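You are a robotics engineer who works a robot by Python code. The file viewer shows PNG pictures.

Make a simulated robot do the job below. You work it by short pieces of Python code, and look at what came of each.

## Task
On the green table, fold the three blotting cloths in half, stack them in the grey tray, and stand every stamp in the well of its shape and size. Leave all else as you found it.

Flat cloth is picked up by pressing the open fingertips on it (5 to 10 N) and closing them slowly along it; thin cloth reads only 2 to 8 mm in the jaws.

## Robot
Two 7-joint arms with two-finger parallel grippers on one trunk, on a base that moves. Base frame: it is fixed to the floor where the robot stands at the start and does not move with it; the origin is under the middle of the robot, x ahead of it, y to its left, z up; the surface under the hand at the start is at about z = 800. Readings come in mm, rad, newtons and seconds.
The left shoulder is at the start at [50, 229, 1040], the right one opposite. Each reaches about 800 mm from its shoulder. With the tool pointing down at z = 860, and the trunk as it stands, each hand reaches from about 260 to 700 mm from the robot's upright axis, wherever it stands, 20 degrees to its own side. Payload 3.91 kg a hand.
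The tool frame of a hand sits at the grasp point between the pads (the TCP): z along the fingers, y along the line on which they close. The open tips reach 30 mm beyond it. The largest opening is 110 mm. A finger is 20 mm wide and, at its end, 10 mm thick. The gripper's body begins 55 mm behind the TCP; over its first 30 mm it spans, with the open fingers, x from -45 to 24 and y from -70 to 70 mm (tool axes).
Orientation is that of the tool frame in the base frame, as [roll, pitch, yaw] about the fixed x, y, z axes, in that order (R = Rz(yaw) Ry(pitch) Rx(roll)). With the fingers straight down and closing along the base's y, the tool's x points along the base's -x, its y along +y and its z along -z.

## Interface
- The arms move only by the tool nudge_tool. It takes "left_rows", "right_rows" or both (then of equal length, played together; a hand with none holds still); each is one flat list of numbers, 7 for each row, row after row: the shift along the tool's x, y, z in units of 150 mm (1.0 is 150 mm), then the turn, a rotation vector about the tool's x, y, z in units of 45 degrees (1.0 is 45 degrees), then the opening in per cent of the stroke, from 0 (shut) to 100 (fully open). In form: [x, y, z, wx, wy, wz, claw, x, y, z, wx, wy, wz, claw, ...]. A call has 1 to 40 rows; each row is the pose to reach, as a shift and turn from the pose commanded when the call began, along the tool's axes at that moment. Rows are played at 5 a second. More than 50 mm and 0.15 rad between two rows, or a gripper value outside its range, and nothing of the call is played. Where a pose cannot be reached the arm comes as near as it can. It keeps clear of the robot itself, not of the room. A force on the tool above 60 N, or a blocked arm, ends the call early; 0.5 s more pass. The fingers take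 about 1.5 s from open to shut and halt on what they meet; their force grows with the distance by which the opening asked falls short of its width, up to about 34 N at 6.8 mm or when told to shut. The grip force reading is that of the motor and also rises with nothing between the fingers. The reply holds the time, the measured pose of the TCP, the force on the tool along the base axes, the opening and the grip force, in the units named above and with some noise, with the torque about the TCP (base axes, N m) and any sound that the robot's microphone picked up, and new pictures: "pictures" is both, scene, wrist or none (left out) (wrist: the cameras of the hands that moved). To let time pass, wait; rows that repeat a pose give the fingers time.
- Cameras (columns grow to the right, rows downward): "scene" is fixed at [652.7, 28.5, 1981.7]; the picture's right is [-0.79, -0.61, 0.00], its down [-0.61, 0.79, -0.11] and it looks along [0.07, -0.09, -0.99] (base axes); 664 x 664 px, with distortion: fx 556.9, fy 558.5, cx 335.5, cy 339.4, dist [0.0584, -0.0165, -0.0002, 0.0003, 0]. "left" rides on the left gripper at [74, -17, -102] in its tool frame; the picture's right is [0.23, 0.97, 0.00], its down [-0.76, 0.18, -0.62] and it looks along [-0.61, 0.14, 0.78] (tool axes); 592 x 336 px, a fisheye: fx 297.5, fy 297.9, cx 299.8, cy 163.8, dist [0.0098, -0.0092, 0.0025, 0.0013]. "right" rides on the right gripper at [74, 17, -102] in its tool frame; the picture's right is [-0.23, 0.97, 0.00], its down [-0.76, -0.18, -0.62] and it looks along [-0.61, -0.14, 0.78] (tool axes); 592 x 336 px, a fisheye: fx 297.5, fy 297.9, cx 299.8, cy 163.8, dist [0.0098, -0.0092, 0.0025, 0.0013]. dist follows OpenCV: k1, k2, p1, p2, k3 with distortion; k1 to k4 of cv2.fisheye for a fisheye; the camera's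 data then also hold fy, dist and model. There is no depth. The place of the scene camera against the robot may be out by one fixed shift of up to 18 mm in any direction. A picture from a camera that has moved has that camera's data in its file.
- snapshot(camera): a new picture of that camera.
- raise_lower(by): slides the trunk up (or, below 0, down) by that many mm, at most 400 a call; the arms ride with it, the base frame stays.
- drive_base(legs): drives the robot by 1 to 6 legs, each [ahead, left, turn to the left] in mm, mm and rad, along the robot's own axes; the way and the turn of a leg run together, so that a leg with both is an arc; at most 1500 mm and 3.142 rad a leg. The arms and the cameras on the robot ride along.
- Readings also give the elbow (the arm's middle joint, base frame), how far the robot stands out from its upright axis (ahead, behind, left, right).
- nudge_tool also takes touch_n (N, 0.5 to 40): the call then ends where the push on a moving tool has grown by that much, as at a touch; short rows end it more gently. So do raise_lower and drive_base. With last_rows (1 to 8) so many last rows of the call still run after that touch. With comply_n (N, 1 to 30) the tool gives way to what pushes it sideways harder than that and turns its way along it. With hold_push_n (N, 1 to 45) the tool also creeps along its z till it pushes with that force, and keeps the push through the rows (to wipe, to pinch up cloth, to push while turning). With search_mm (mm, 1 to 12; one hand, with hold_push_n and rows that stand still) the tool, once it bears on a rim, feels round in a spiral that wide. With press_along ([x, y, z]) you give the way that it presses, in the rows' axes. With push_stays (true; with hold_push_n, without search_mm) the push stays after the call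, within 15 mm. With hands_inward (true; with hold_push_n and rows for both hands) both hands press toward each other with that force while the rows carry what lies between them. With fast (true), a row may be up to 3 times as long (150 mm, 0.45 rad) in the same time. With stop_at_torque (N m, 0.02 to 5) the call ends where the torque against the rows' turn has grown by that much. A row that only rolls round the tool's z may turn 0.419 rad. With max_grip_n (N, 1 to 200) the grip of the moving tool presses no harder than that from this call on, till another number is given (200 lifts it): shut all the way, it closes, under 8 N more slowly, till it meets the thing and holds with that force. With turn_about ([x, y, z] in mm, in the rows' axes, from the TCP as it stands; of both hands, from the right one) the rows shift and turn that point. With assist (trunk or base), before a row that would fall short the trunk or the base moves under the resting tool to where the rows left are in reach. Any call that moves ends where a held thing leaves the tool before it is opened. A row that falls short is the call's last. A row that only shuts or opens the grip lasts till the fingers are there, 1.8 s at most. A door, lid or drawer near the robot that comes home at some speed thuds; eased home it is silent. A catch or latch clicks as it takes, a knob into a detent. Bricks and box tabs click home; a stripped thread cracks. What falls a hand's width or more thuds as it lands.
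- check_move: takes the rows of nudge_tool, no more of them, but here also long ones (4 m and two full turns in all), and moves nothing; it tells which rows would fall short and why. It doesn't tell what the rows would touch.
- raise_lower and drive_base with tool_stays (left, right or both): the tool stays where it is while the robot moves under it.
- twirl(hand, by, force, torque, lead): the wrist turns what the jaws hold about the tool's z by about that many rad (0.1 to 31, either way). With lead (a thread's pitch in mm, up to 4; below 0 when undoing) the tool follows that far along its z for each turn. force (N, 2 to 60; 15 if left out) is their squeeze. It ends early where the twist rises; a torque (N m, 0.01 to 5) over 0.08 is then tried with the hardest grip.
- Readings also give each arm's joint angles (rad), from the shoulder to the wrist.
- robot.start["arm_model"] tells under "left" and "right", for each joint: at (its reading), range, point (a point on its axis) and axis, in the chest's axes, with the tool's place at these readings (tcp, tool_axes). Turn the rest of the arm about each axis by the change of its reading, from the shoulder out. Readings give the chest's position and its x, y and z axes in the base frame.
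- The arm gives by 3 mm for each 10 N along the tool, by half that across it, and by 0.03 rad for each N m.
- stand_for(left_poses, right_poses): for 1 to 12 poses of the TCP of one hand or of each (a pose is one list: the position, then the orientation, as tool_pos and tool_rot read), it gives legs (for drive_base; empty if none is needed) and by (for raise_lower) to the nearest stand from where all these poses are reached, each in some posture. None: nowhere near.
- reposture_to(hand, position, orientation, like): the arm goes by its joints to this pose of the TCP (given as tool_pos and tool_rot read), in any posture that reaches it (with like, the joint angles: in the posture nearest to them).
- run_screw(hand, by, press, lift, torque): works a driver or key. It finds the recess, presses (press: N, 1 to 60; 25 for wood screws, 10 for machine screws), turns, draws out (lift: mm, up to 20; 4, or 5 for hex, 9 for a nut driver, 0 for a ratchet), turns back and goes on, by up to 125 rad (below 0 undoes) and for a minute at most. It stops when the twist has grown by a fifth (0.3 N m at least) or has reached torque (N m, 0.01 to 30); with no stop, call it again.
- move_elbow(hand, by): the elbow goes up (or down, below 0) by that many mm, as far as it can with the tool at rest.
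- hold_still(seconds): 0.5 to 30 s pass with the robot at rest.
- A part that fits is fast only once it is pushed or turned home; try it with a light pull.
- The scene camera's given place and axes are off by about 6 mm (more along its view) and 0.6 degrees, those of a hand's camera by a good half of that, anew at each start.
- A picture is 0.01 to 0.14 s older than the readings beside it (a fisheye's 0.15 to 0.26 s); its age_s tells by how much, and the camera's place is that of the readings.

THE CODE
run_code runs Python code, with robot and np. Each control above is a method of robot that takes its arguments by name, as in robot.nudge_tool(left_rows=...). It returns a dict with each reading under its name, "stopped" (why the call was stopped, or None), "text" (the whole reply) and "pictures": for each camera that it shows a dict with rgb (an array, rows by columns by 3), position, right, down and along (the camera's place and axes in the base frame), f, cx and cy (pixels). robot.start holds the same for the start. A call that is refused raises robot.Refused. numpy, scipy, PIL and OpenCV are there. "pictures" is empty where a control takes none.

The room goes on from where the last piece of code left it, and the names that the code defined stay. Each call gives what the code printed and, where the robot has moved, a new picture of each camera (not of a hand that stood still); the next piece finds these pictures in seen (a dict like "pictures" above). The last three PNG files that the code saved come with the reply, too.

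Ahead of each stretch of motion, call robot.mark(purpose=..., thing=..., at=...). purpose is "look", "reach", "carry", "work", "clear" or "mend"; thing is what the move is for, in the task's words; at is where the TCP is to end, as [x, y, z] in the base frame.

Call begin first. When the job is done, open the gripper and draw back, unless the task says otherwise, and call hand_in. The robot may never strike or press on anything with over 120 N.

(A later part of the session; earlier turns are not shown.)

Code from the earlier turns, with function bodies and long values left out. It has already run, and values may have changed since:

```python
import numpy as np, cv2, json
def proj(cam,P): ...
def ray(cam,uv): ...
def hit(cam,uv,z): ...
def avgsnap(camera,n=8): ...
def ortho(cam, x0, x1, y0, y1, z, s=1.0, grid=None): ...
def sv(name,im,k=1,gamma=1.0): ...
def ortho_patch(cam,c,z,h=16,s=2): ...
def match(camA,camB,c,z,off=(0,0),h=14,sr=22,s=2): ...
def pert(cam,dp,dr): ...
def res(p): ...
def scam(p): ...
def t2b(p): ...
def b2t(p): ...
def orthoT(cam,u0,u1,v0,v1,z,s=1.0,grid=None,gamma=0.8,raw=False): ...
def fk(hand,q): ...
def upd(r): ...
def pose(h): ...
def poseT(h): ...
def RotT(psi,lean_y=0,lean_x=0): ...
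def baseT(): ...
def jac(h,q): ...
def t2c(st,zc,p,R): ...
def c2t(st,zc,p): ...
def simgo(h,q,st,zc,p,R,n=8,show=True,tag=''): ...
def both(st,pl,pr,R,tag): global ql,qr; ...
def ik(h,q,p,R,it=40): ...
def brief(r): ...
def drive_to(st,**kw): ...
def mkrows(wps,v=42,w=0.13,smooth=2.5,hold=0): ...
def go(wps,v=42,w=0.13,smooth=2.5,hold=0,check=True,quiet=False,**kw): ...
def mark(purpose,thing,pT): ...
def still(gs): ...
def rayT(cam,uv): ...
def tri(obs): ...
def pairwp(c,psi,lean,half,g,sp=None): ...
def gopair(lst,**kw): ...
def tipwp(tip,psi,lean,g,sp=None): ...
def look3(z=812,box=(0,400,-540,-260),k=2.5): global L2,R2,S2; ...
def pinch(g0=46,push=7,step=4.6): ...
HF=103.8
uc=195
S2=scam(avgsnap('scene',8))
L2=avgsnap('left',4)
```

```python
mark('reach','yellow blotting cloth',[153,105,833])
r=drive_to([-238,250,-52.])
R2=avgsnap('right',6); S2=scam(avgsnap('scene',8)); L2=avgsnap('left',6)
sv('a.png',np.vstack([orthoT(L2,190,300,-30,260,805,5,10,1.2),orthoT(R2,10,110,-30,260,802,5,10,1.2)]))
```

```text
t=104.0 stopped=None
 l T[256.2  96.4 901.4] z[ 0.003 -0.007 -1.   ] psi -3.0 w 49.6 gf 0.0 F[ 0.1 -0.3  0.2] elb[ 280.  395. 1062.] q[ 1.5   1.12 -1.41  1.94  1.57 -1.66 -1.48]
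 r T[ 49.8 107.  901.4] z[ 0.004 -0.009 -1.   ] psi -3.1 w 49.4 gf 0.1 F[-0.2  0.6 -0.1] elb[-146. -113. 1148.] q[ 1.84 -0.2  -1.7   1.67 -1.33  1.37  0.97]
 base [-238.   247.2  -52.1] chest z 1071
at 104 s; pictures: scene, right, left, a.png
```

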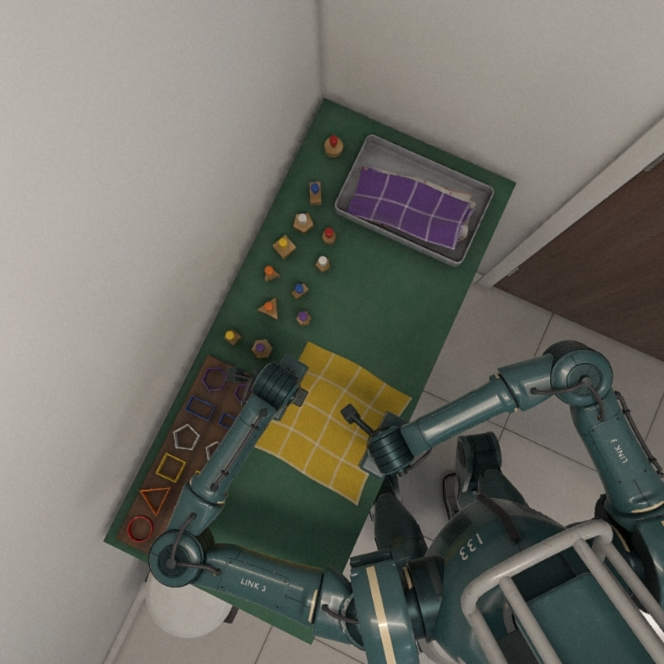

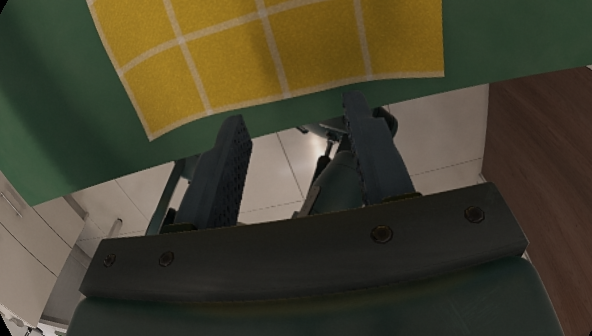

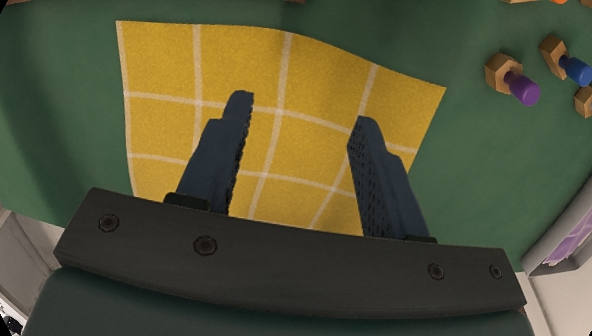

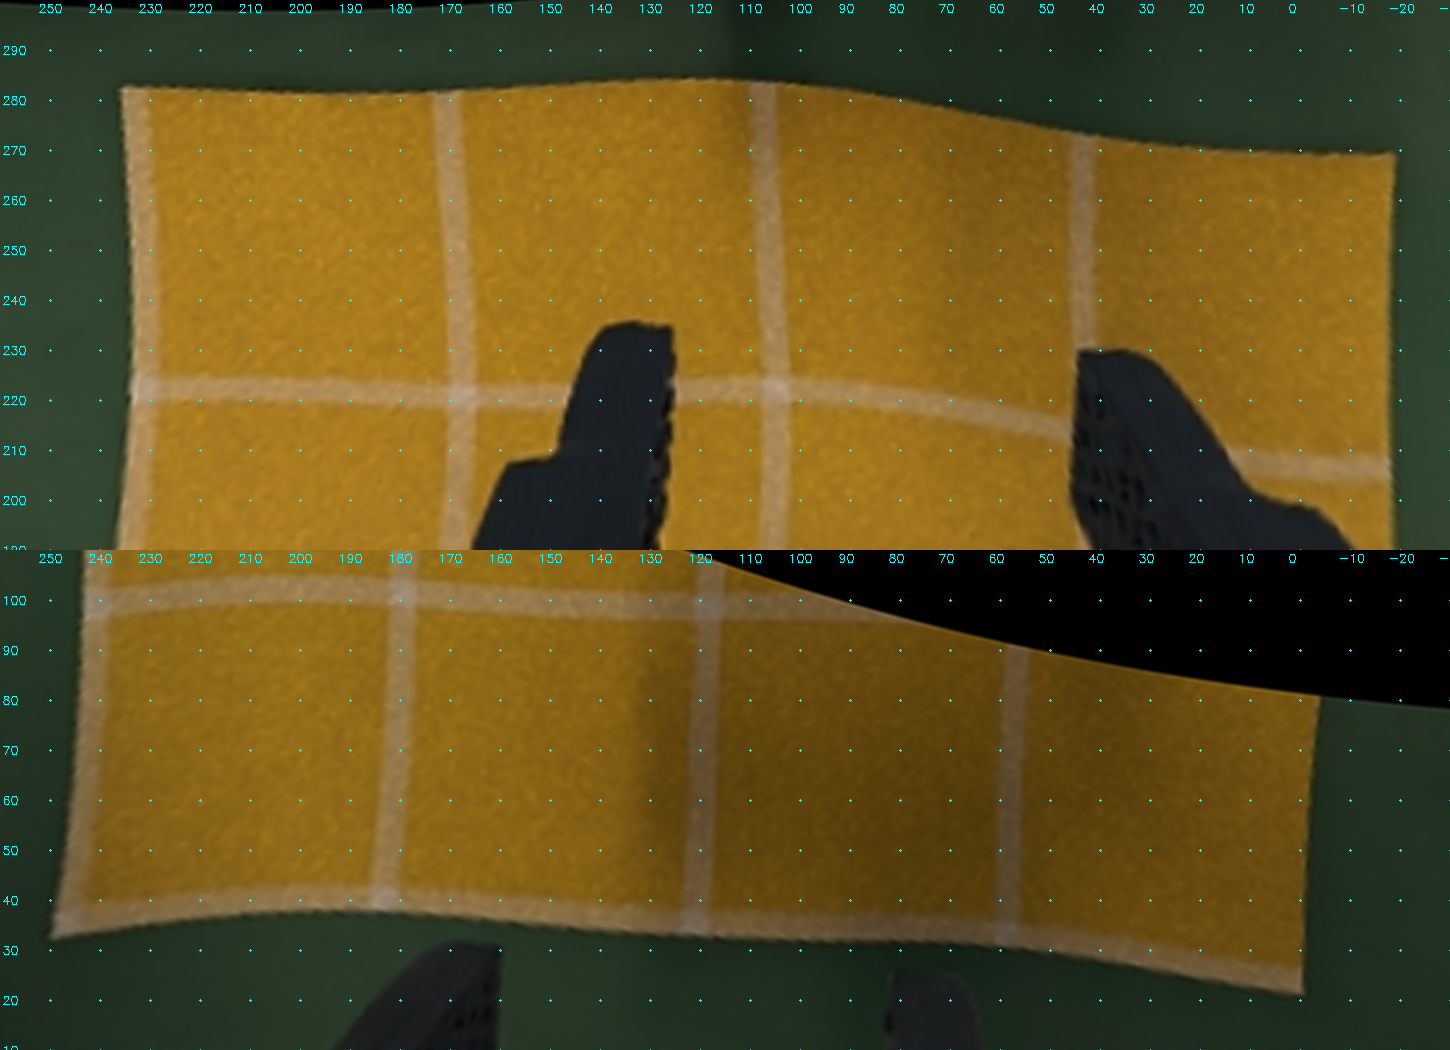

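```python
Ry=RotT(-2.7)
r=go({'left':[([261.7,101.1,860],Ry,46,22),([261.7,101.1,837],Ry,46,15)],'right':[([53.8,110.9,858],Ry,46,22),([53.8,110.9,835],Ry,46,15)]},smooth=2,quiet=True)
mark('work','yellow blotting cloth',[158,106,1015])
pinch()
L2=avgsnap('left',6); R2=avgsnap('right',6)
sv('a.png',L2['rgb'][0:240,120:500],3.5,0.9); sv('b.png',R2['rgb'][0:230,100:480],3.5,0.9)
```

```text
t=116.2 stopped=None
 l T[261.3  99.1 833.4] z[ 0.007 -0.002 -1.   ] psi -2.6 w 4.9 gf 7.1 F[ 1.  -0.4  6.2] elb[ 278.  399. 1040.] q[ 1.35  1.13 -1.46  1.92  1.45 -1.52 -1.49]
 r T[ 54.4 108.9 831.4] z[-0.    -0.006 -1.   ] psi -2.9 w 2.5 gf 33.2 F[ 1.6 -3.2  6.7] elb[-133. -106. 1111.] q[ 1.72 -0.24 -1.84  1.63 -1.44  1.26  0.98]
 base [-238.4  247.4  -52.1] chest z 1071
 !! left joints allow a turn about the tool's z of: [1.396, -4.538]
 !! right joints allow a turn about the tool's z of: [2.094, -3.84]
at 116 s; pictures: scene, right, left, a.png, b.png
```

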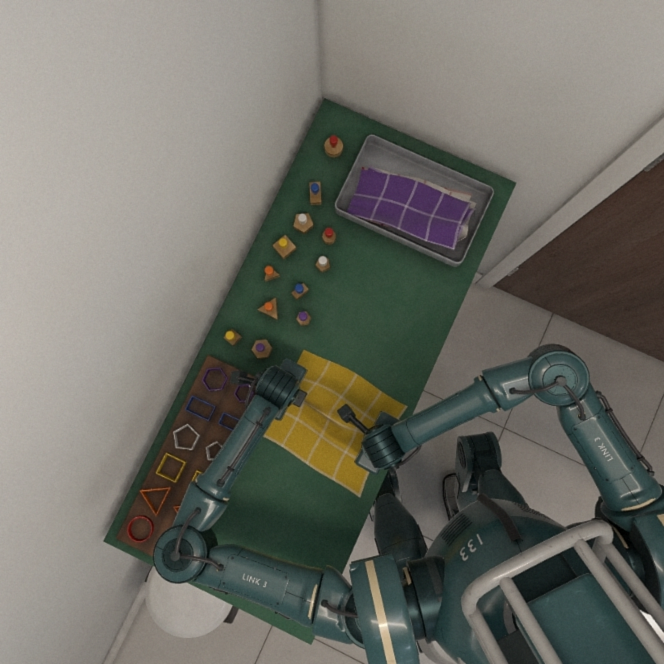

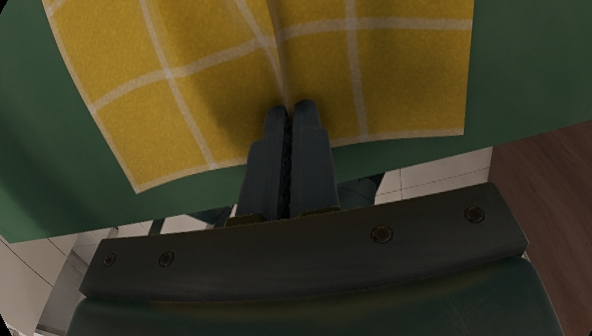

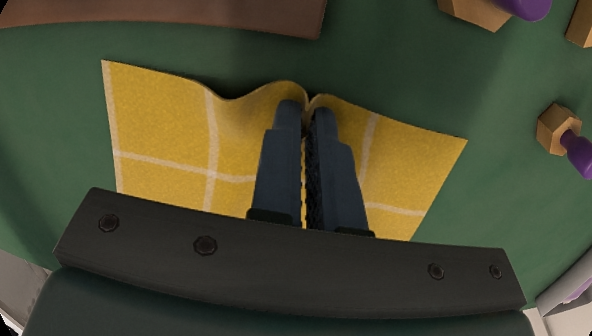

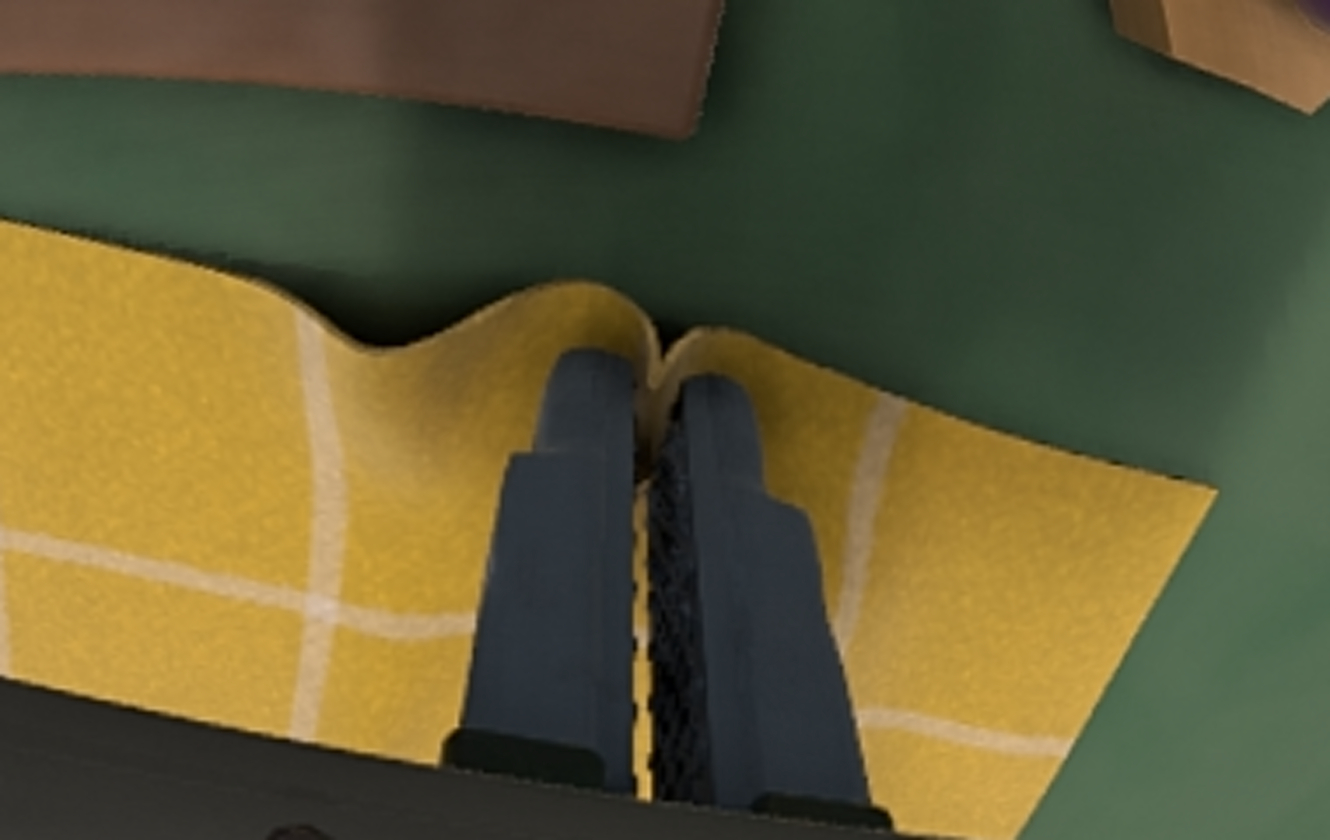

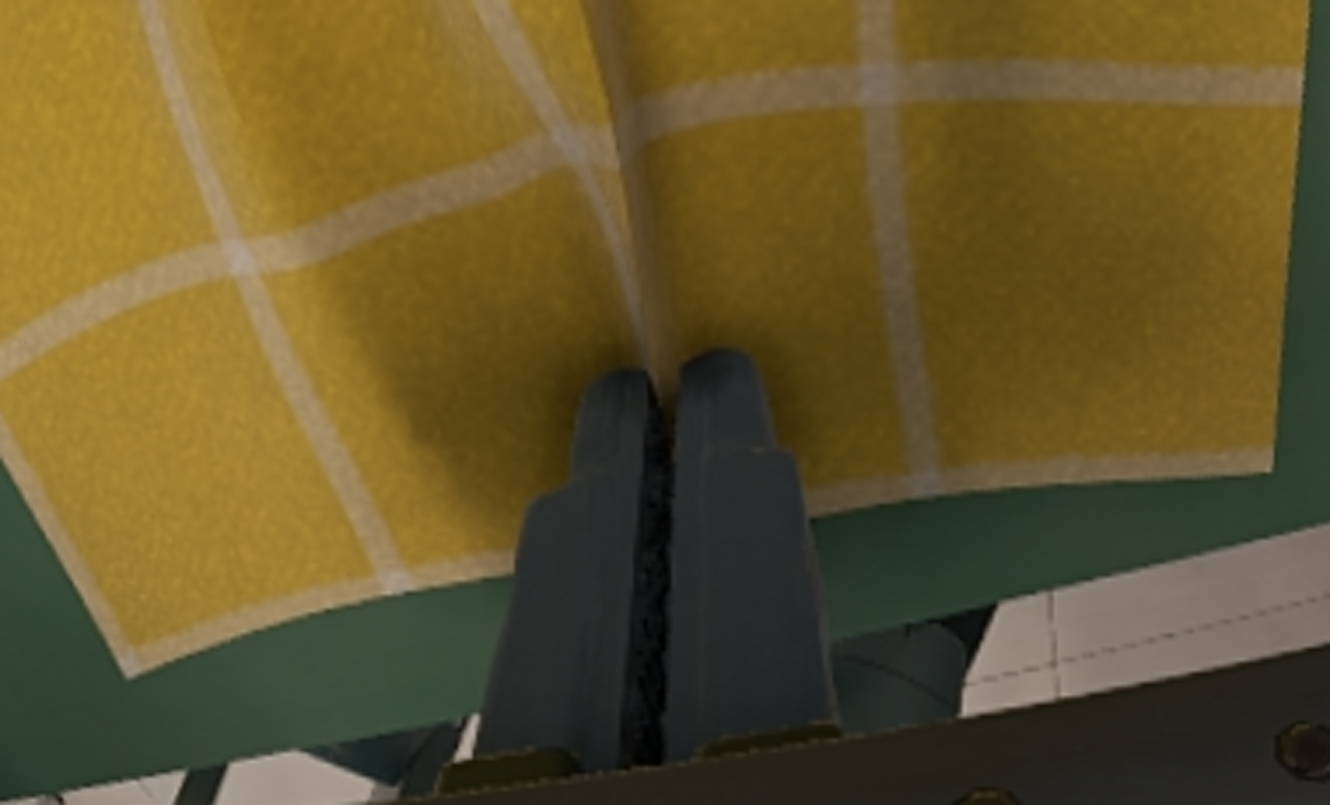

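```python
HF=103.6
r=gopair([pairwp([158,104,830],-2.7,0,HF,0,15),pairwp([158,104,945],-2.7,0,HF,0,28),pairwp([158,95,1002],0,5,HF,0,28)],smooth=2.5)
look3(900,(0,400,-40,260))
```

```text
rows 11
t=118.9 stopped=None
 l T[ 262.6   97.8 1028.6] z[-0.007 -0.081 -0.997] psi 0.0 w 2.5 gf 33.7 F[-1.3 -0.2 -0.2] elb[ 281.  387. 1096.] q[ 1.7   1.09 -1.24  1.83  1.75 -1.9  -1.44]
 r T[  54.6   97.9 1029.3] z[-0.002 -0.079 -0.997] psi 0.1 w 2.3 gf 34.3 F[ 1.5  0.2 -0.2] elb[-162.  -96. 1207.] q[ 2.04 -0.19 -1.49  1.52 -1.16  1.64  0.82]
 base [-237.9  247.3  -52.1] chest z 1069
 !! left joints allow a turn about the tool's z of: [1.571, -4.363]
 !! right joints allow a turn about the tool's z of: [2.443, -3.84]
at 120 s; pictures: scene, right, left, a.png, b.png, c.png
```

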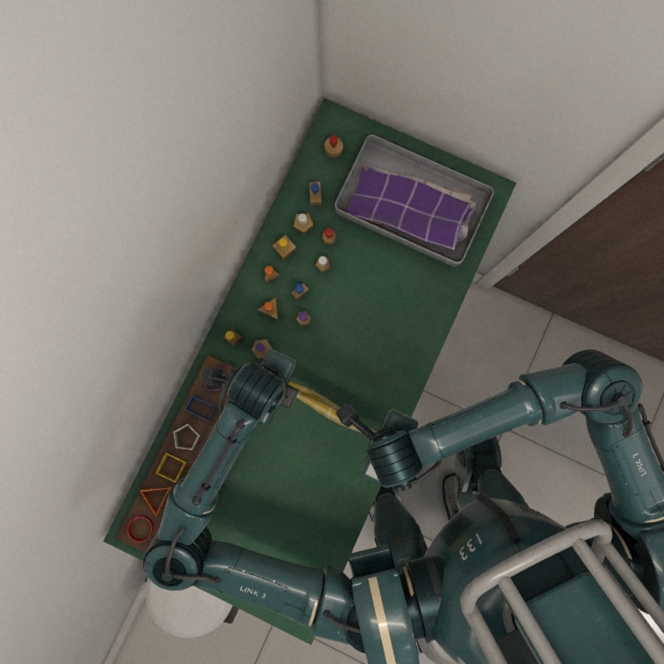

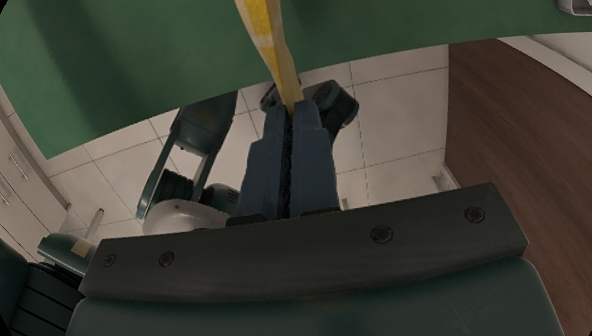

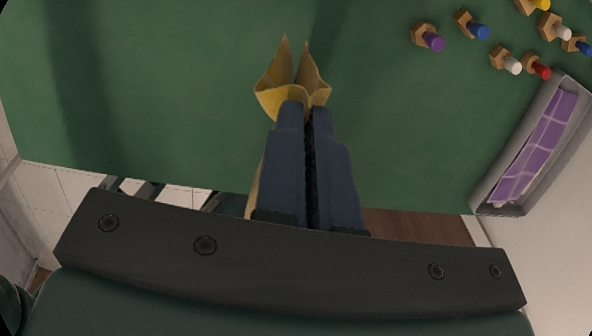

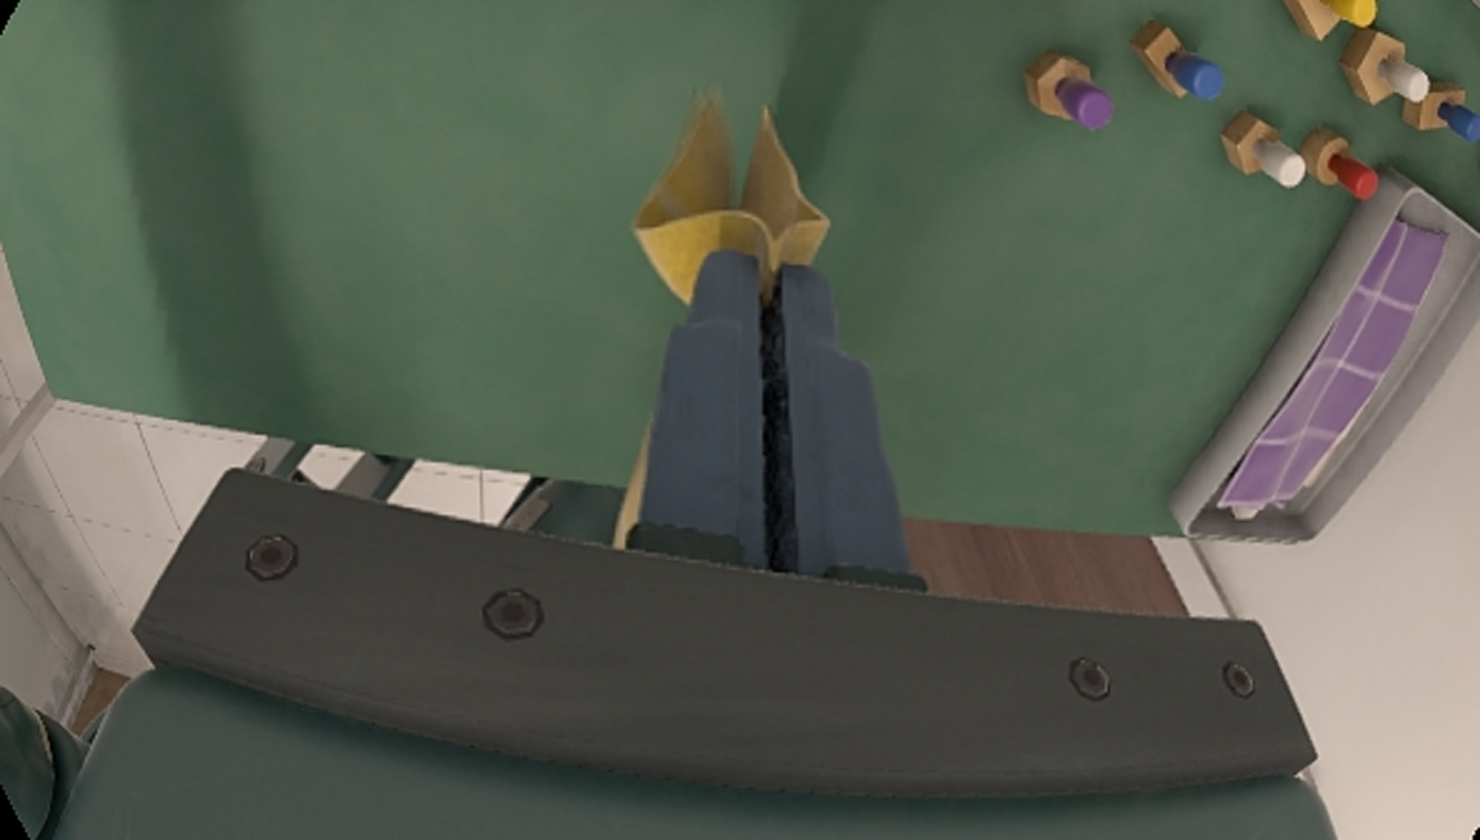

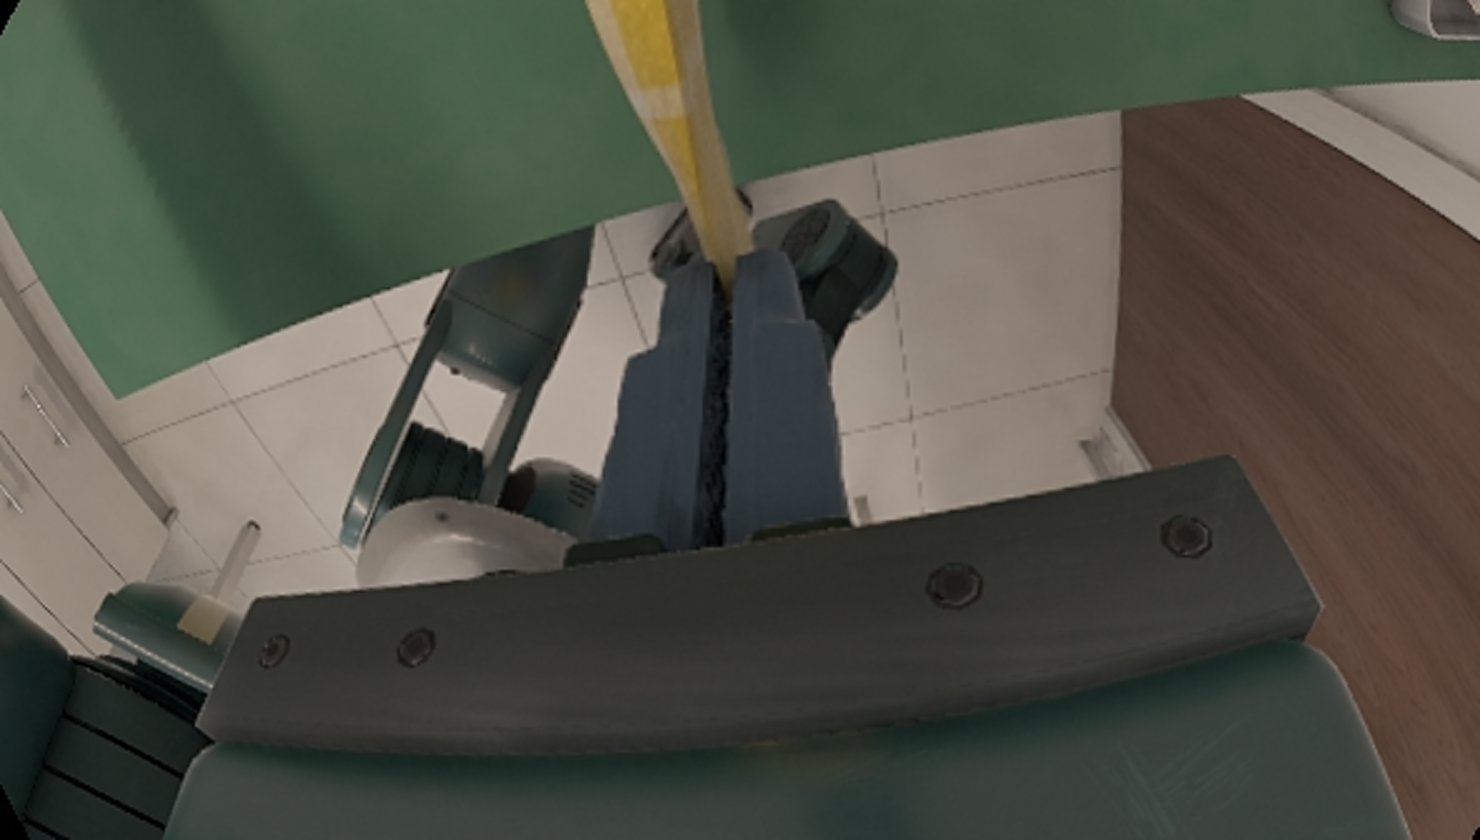

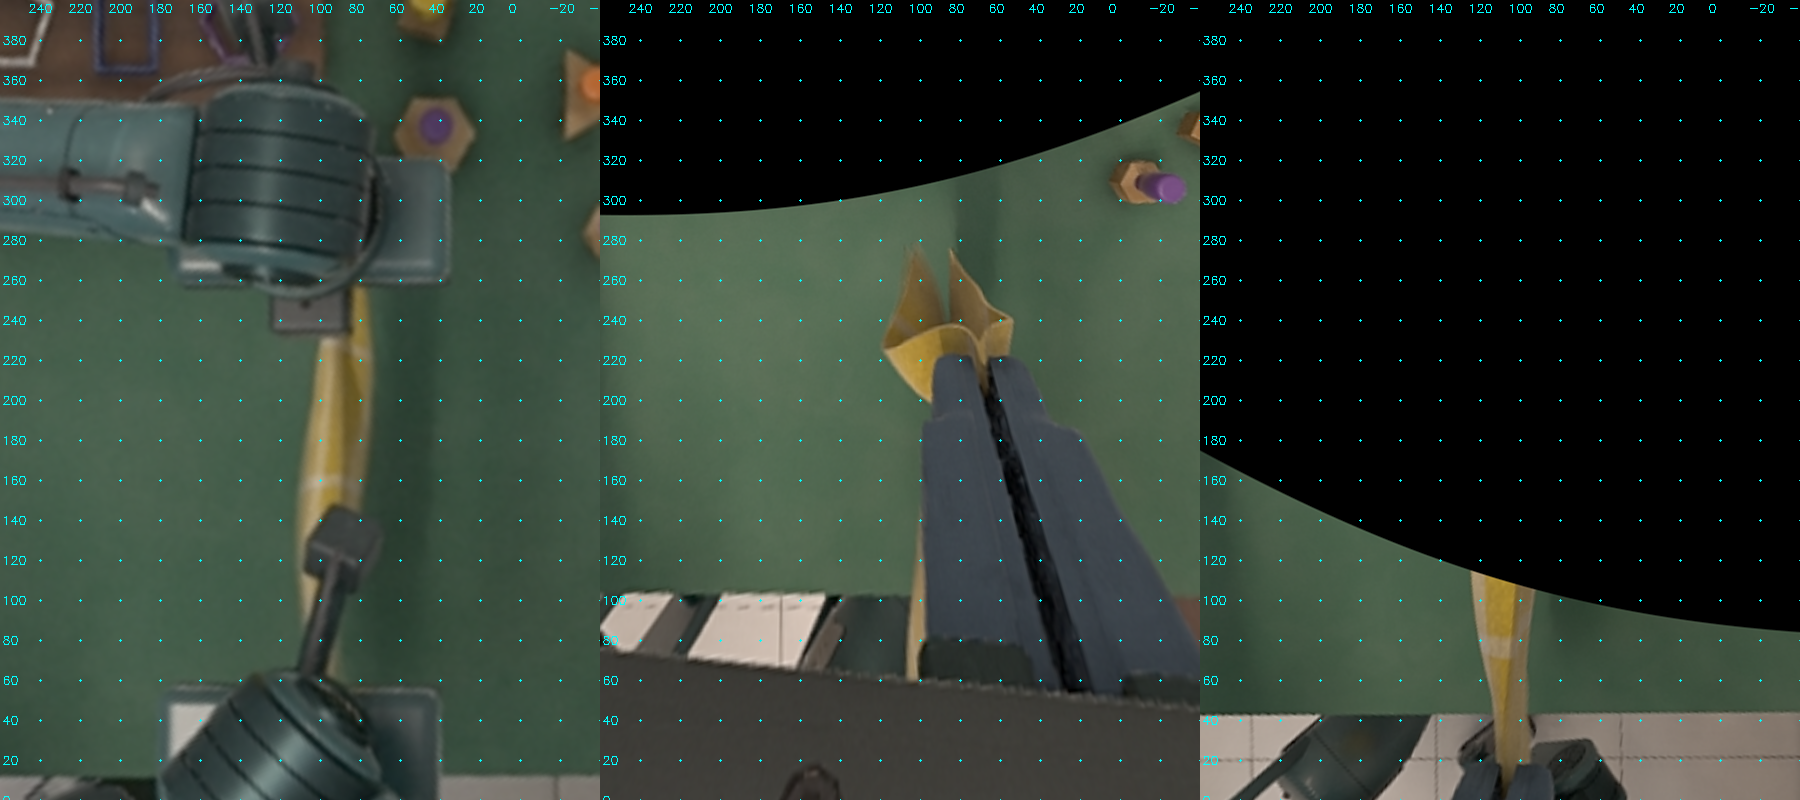

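```python
mark('carry','yellow blotting cloth',[192,-335,880])
r=drive_to([-240,-25,-52.])
HF=102.5
r=gopair([pairwp([168,-290,1000],0,9,HF,0,30),pairwp([190,-415,995],0,16,HF,0,30),pairwp([193,-449,975],0,18,HF,0,14),pairwp([193,-455,952],0,19,HF,0,10)],smooth=3)
look3(830)
```

```text
t=122.3 stopped=None
 l T[ 261.8 -169.1 1028.3] z[-0.006 -0.082 -0.997] psi 0.5 w 2.5 gf 33.2 F[-1.5  0.  -0.1] elb[ 277.  120. 1096.] q[ 1.7   1.09 -1.24  1.84  1.75 -1.9  -1.44]
 r T[  53.8 -170.9 1028.8] z[-0.001 -0.079 -0.997] psi 0.5 w 2.3 gf 34.3 F[1.5 0.4 0. ] elb[-161. -367. 1207.] q[ 2.04 -0.19 -1.49  1.52 -1.16  1.64  0.82]
 base [-239.9  -24.   -51.5] chest z 1069
rows 16
t=126.8 stopped=None
 l T[ 294.8 -444.8  980.3] z[ 0.002 -0.325 -0.946] psi 0.1 w 2.5 gf 34.0 F[ 0.2 -0.4 -0.3] elb[ 224.  -99. 1088.] q[ 1.62  0.35 -1.29  0.86  1.46 -1.5  -1.74]
 r T[  90.4 -445.   980.1] z[ 0.001 -0.327 -0.945] psi -0.1 w 2.3 gf 34.3 F[0.3 0.5 0.1] elb[-205. -438. 1166.] q[ 1.9   0.06 -1.76  1.25 -1.52  1.6   0.25]
 base [-239.9  -24.7  -51.5] chest z 1068
 !! left joints allow a turn about the tool's z of: [1.222, -4.712]
 !! right joints allow a turn about the tool's z of: [2.793, -3.142]
at 128 s; pictures: scene, right, left, a.png, b.png, c.png
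```

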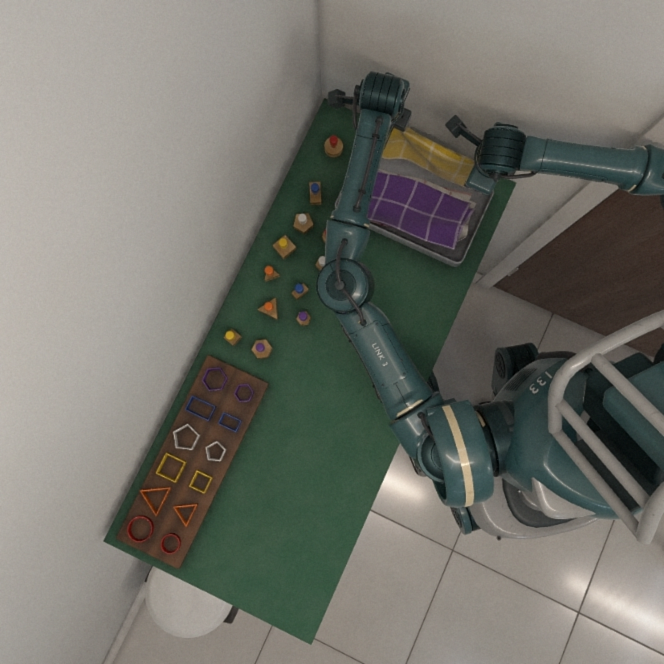

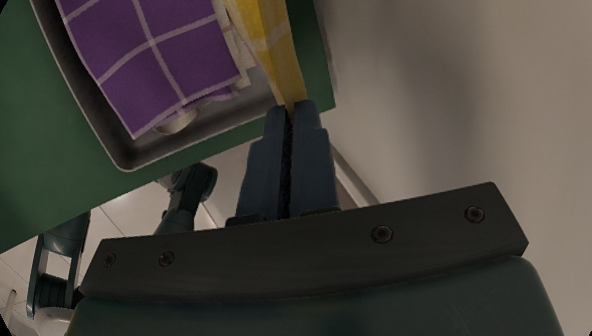

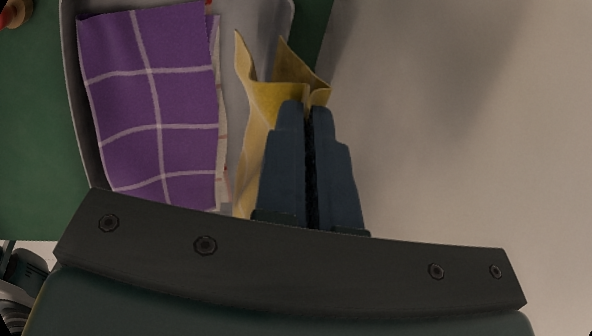

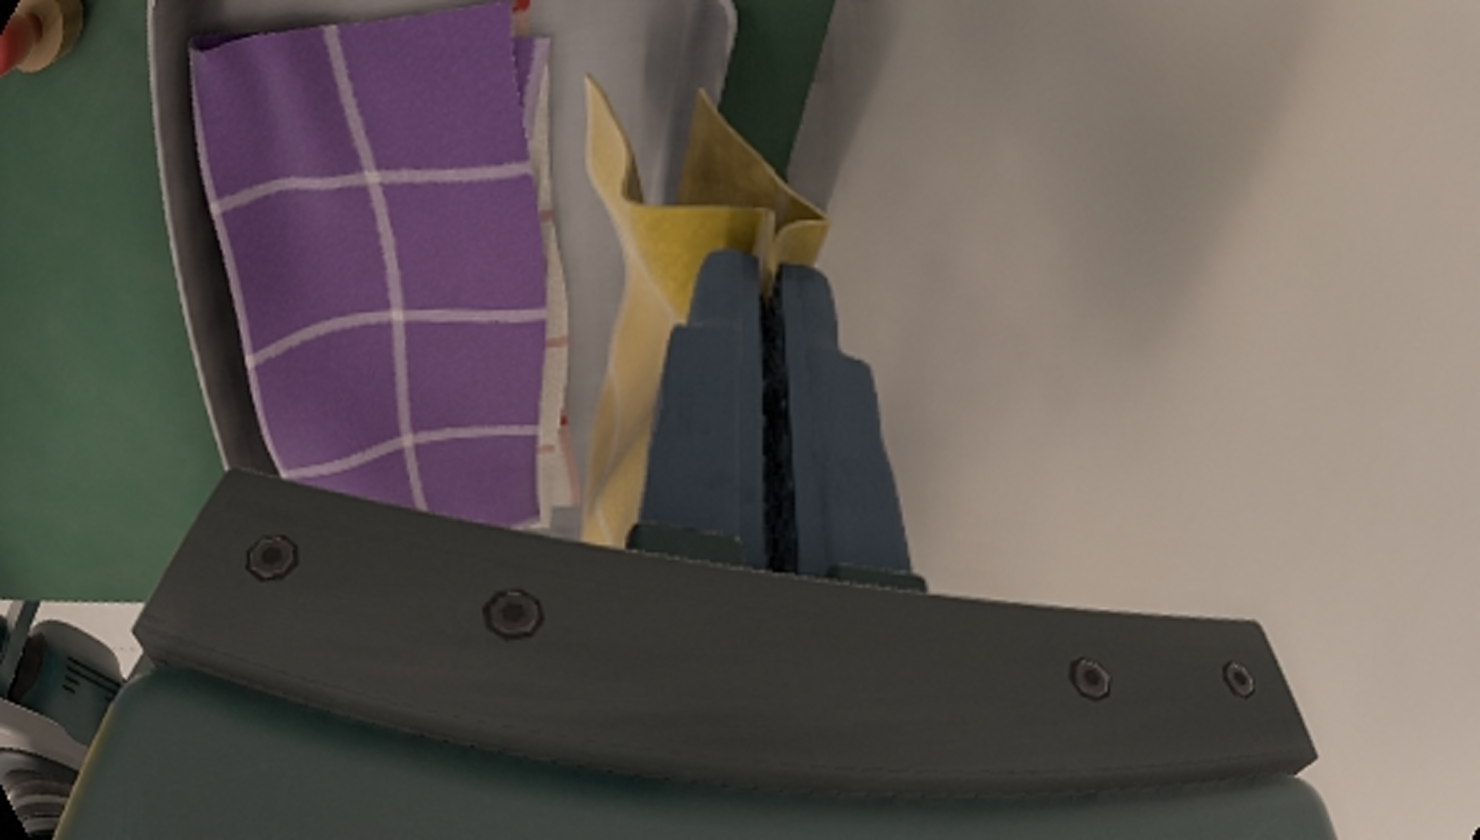

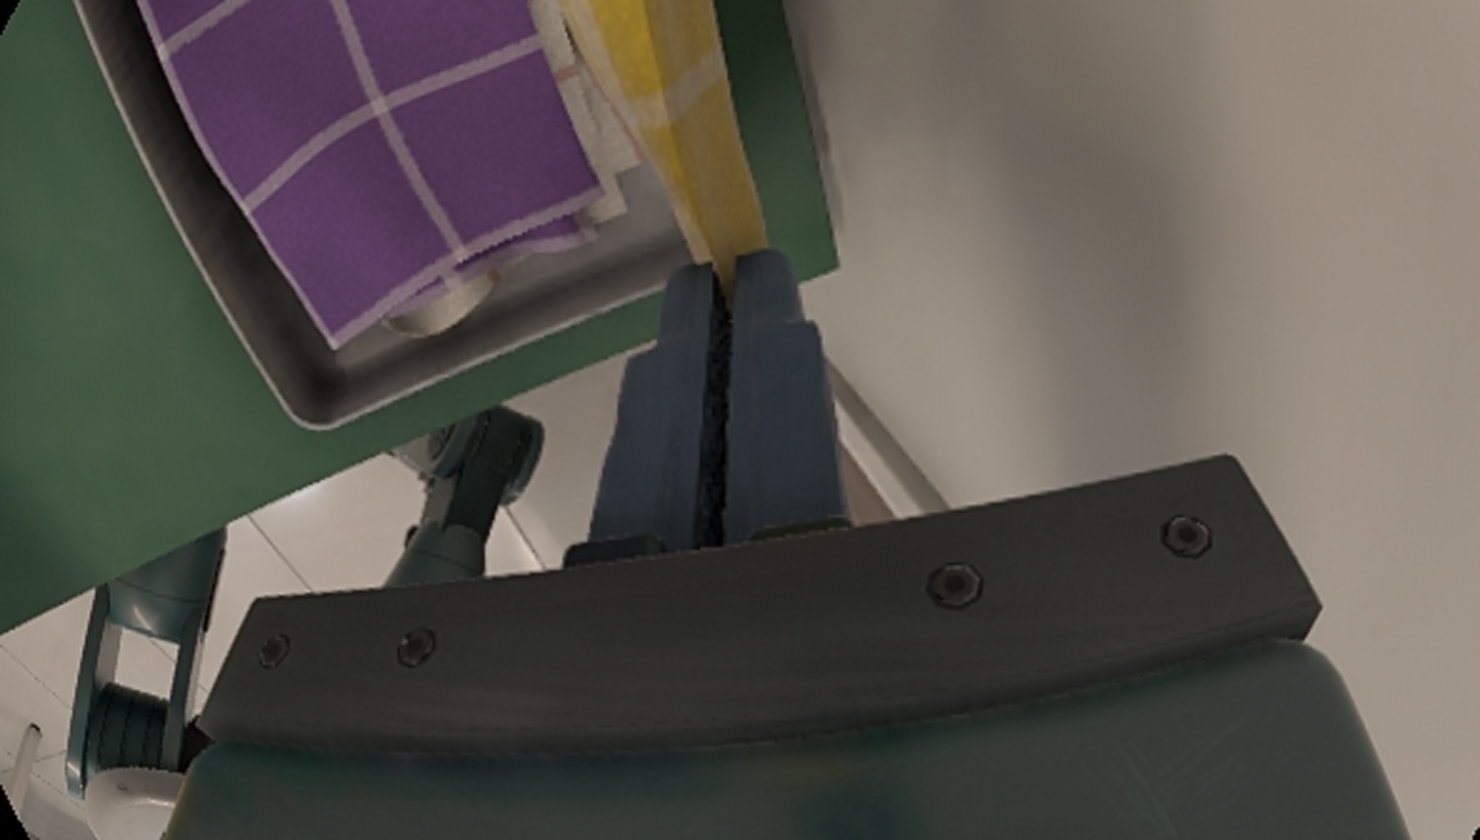

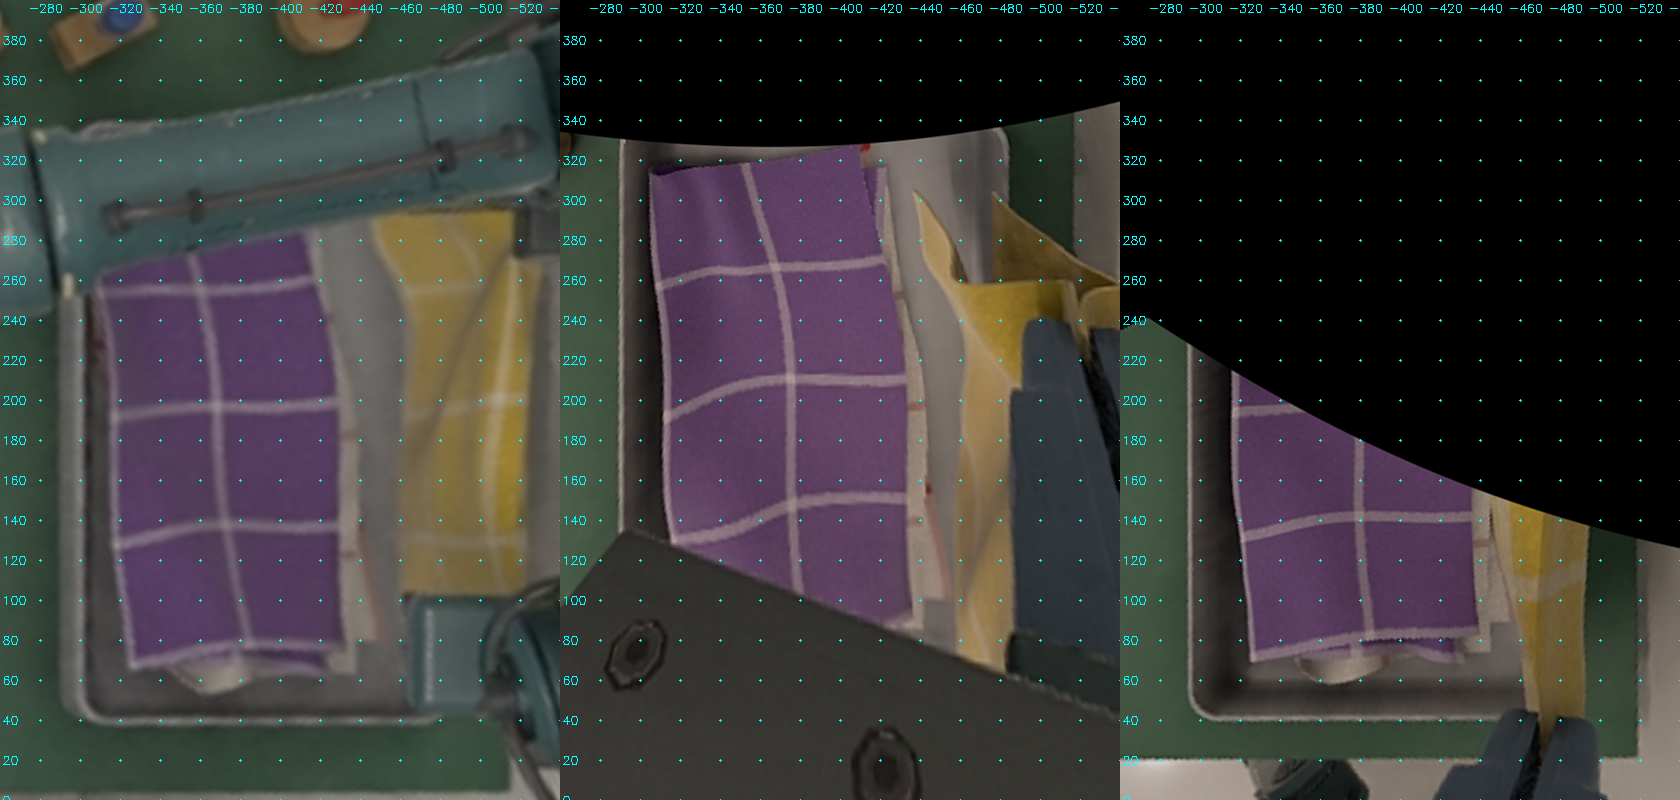

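```python
uc=194
r=gopair([pairwp([uc,-454,938],1,20,HF,0,10),pairwp([uc,-420,926],2,24,HF,0,14),pairwp([uc,-385,901],3,29,HF,0,16),pairwp([uc,-362,876],3,33,HF,0,16),pairwp([uc,-351,861],3,35,HF,0,14)],smooth=2)
look3(825)
```

```text
rows 13
t=130.9 stopped=None
 l T[ 295.6 -328.3  885.6] z[ 0.026 -0.573 -0.819] psi 2.8 w 2.5 gf 34.0 F[-0.4 -0.3  0. ] elb[ 277.   80. 1020.] q[ 1.29  0.95 -1.27  1.68  1.37 -1.04 -1.49]
 r T[  90.1 -338.7  886. ] z[ 0.03  -0.574 -0.818] psi 3.1 w 2.3 gf 33.6 F[ 0.6  0.8 -0.1] elb[-149. -388. 1146.] q[ 1.85 -0.18 -1.94  1.5  -1.73  1.58  0.7 ]
 base [-239.8  -24.8  -51.5] chest z 1068
 !! left joints allow a turn about the tool's z of: [1.396, -4.538]
 !! right joints allow a turn about the tool's z of: [2.443, -3.665]
at 131 s; pictures: scene, right, left, a.png, b.png, c.png
```

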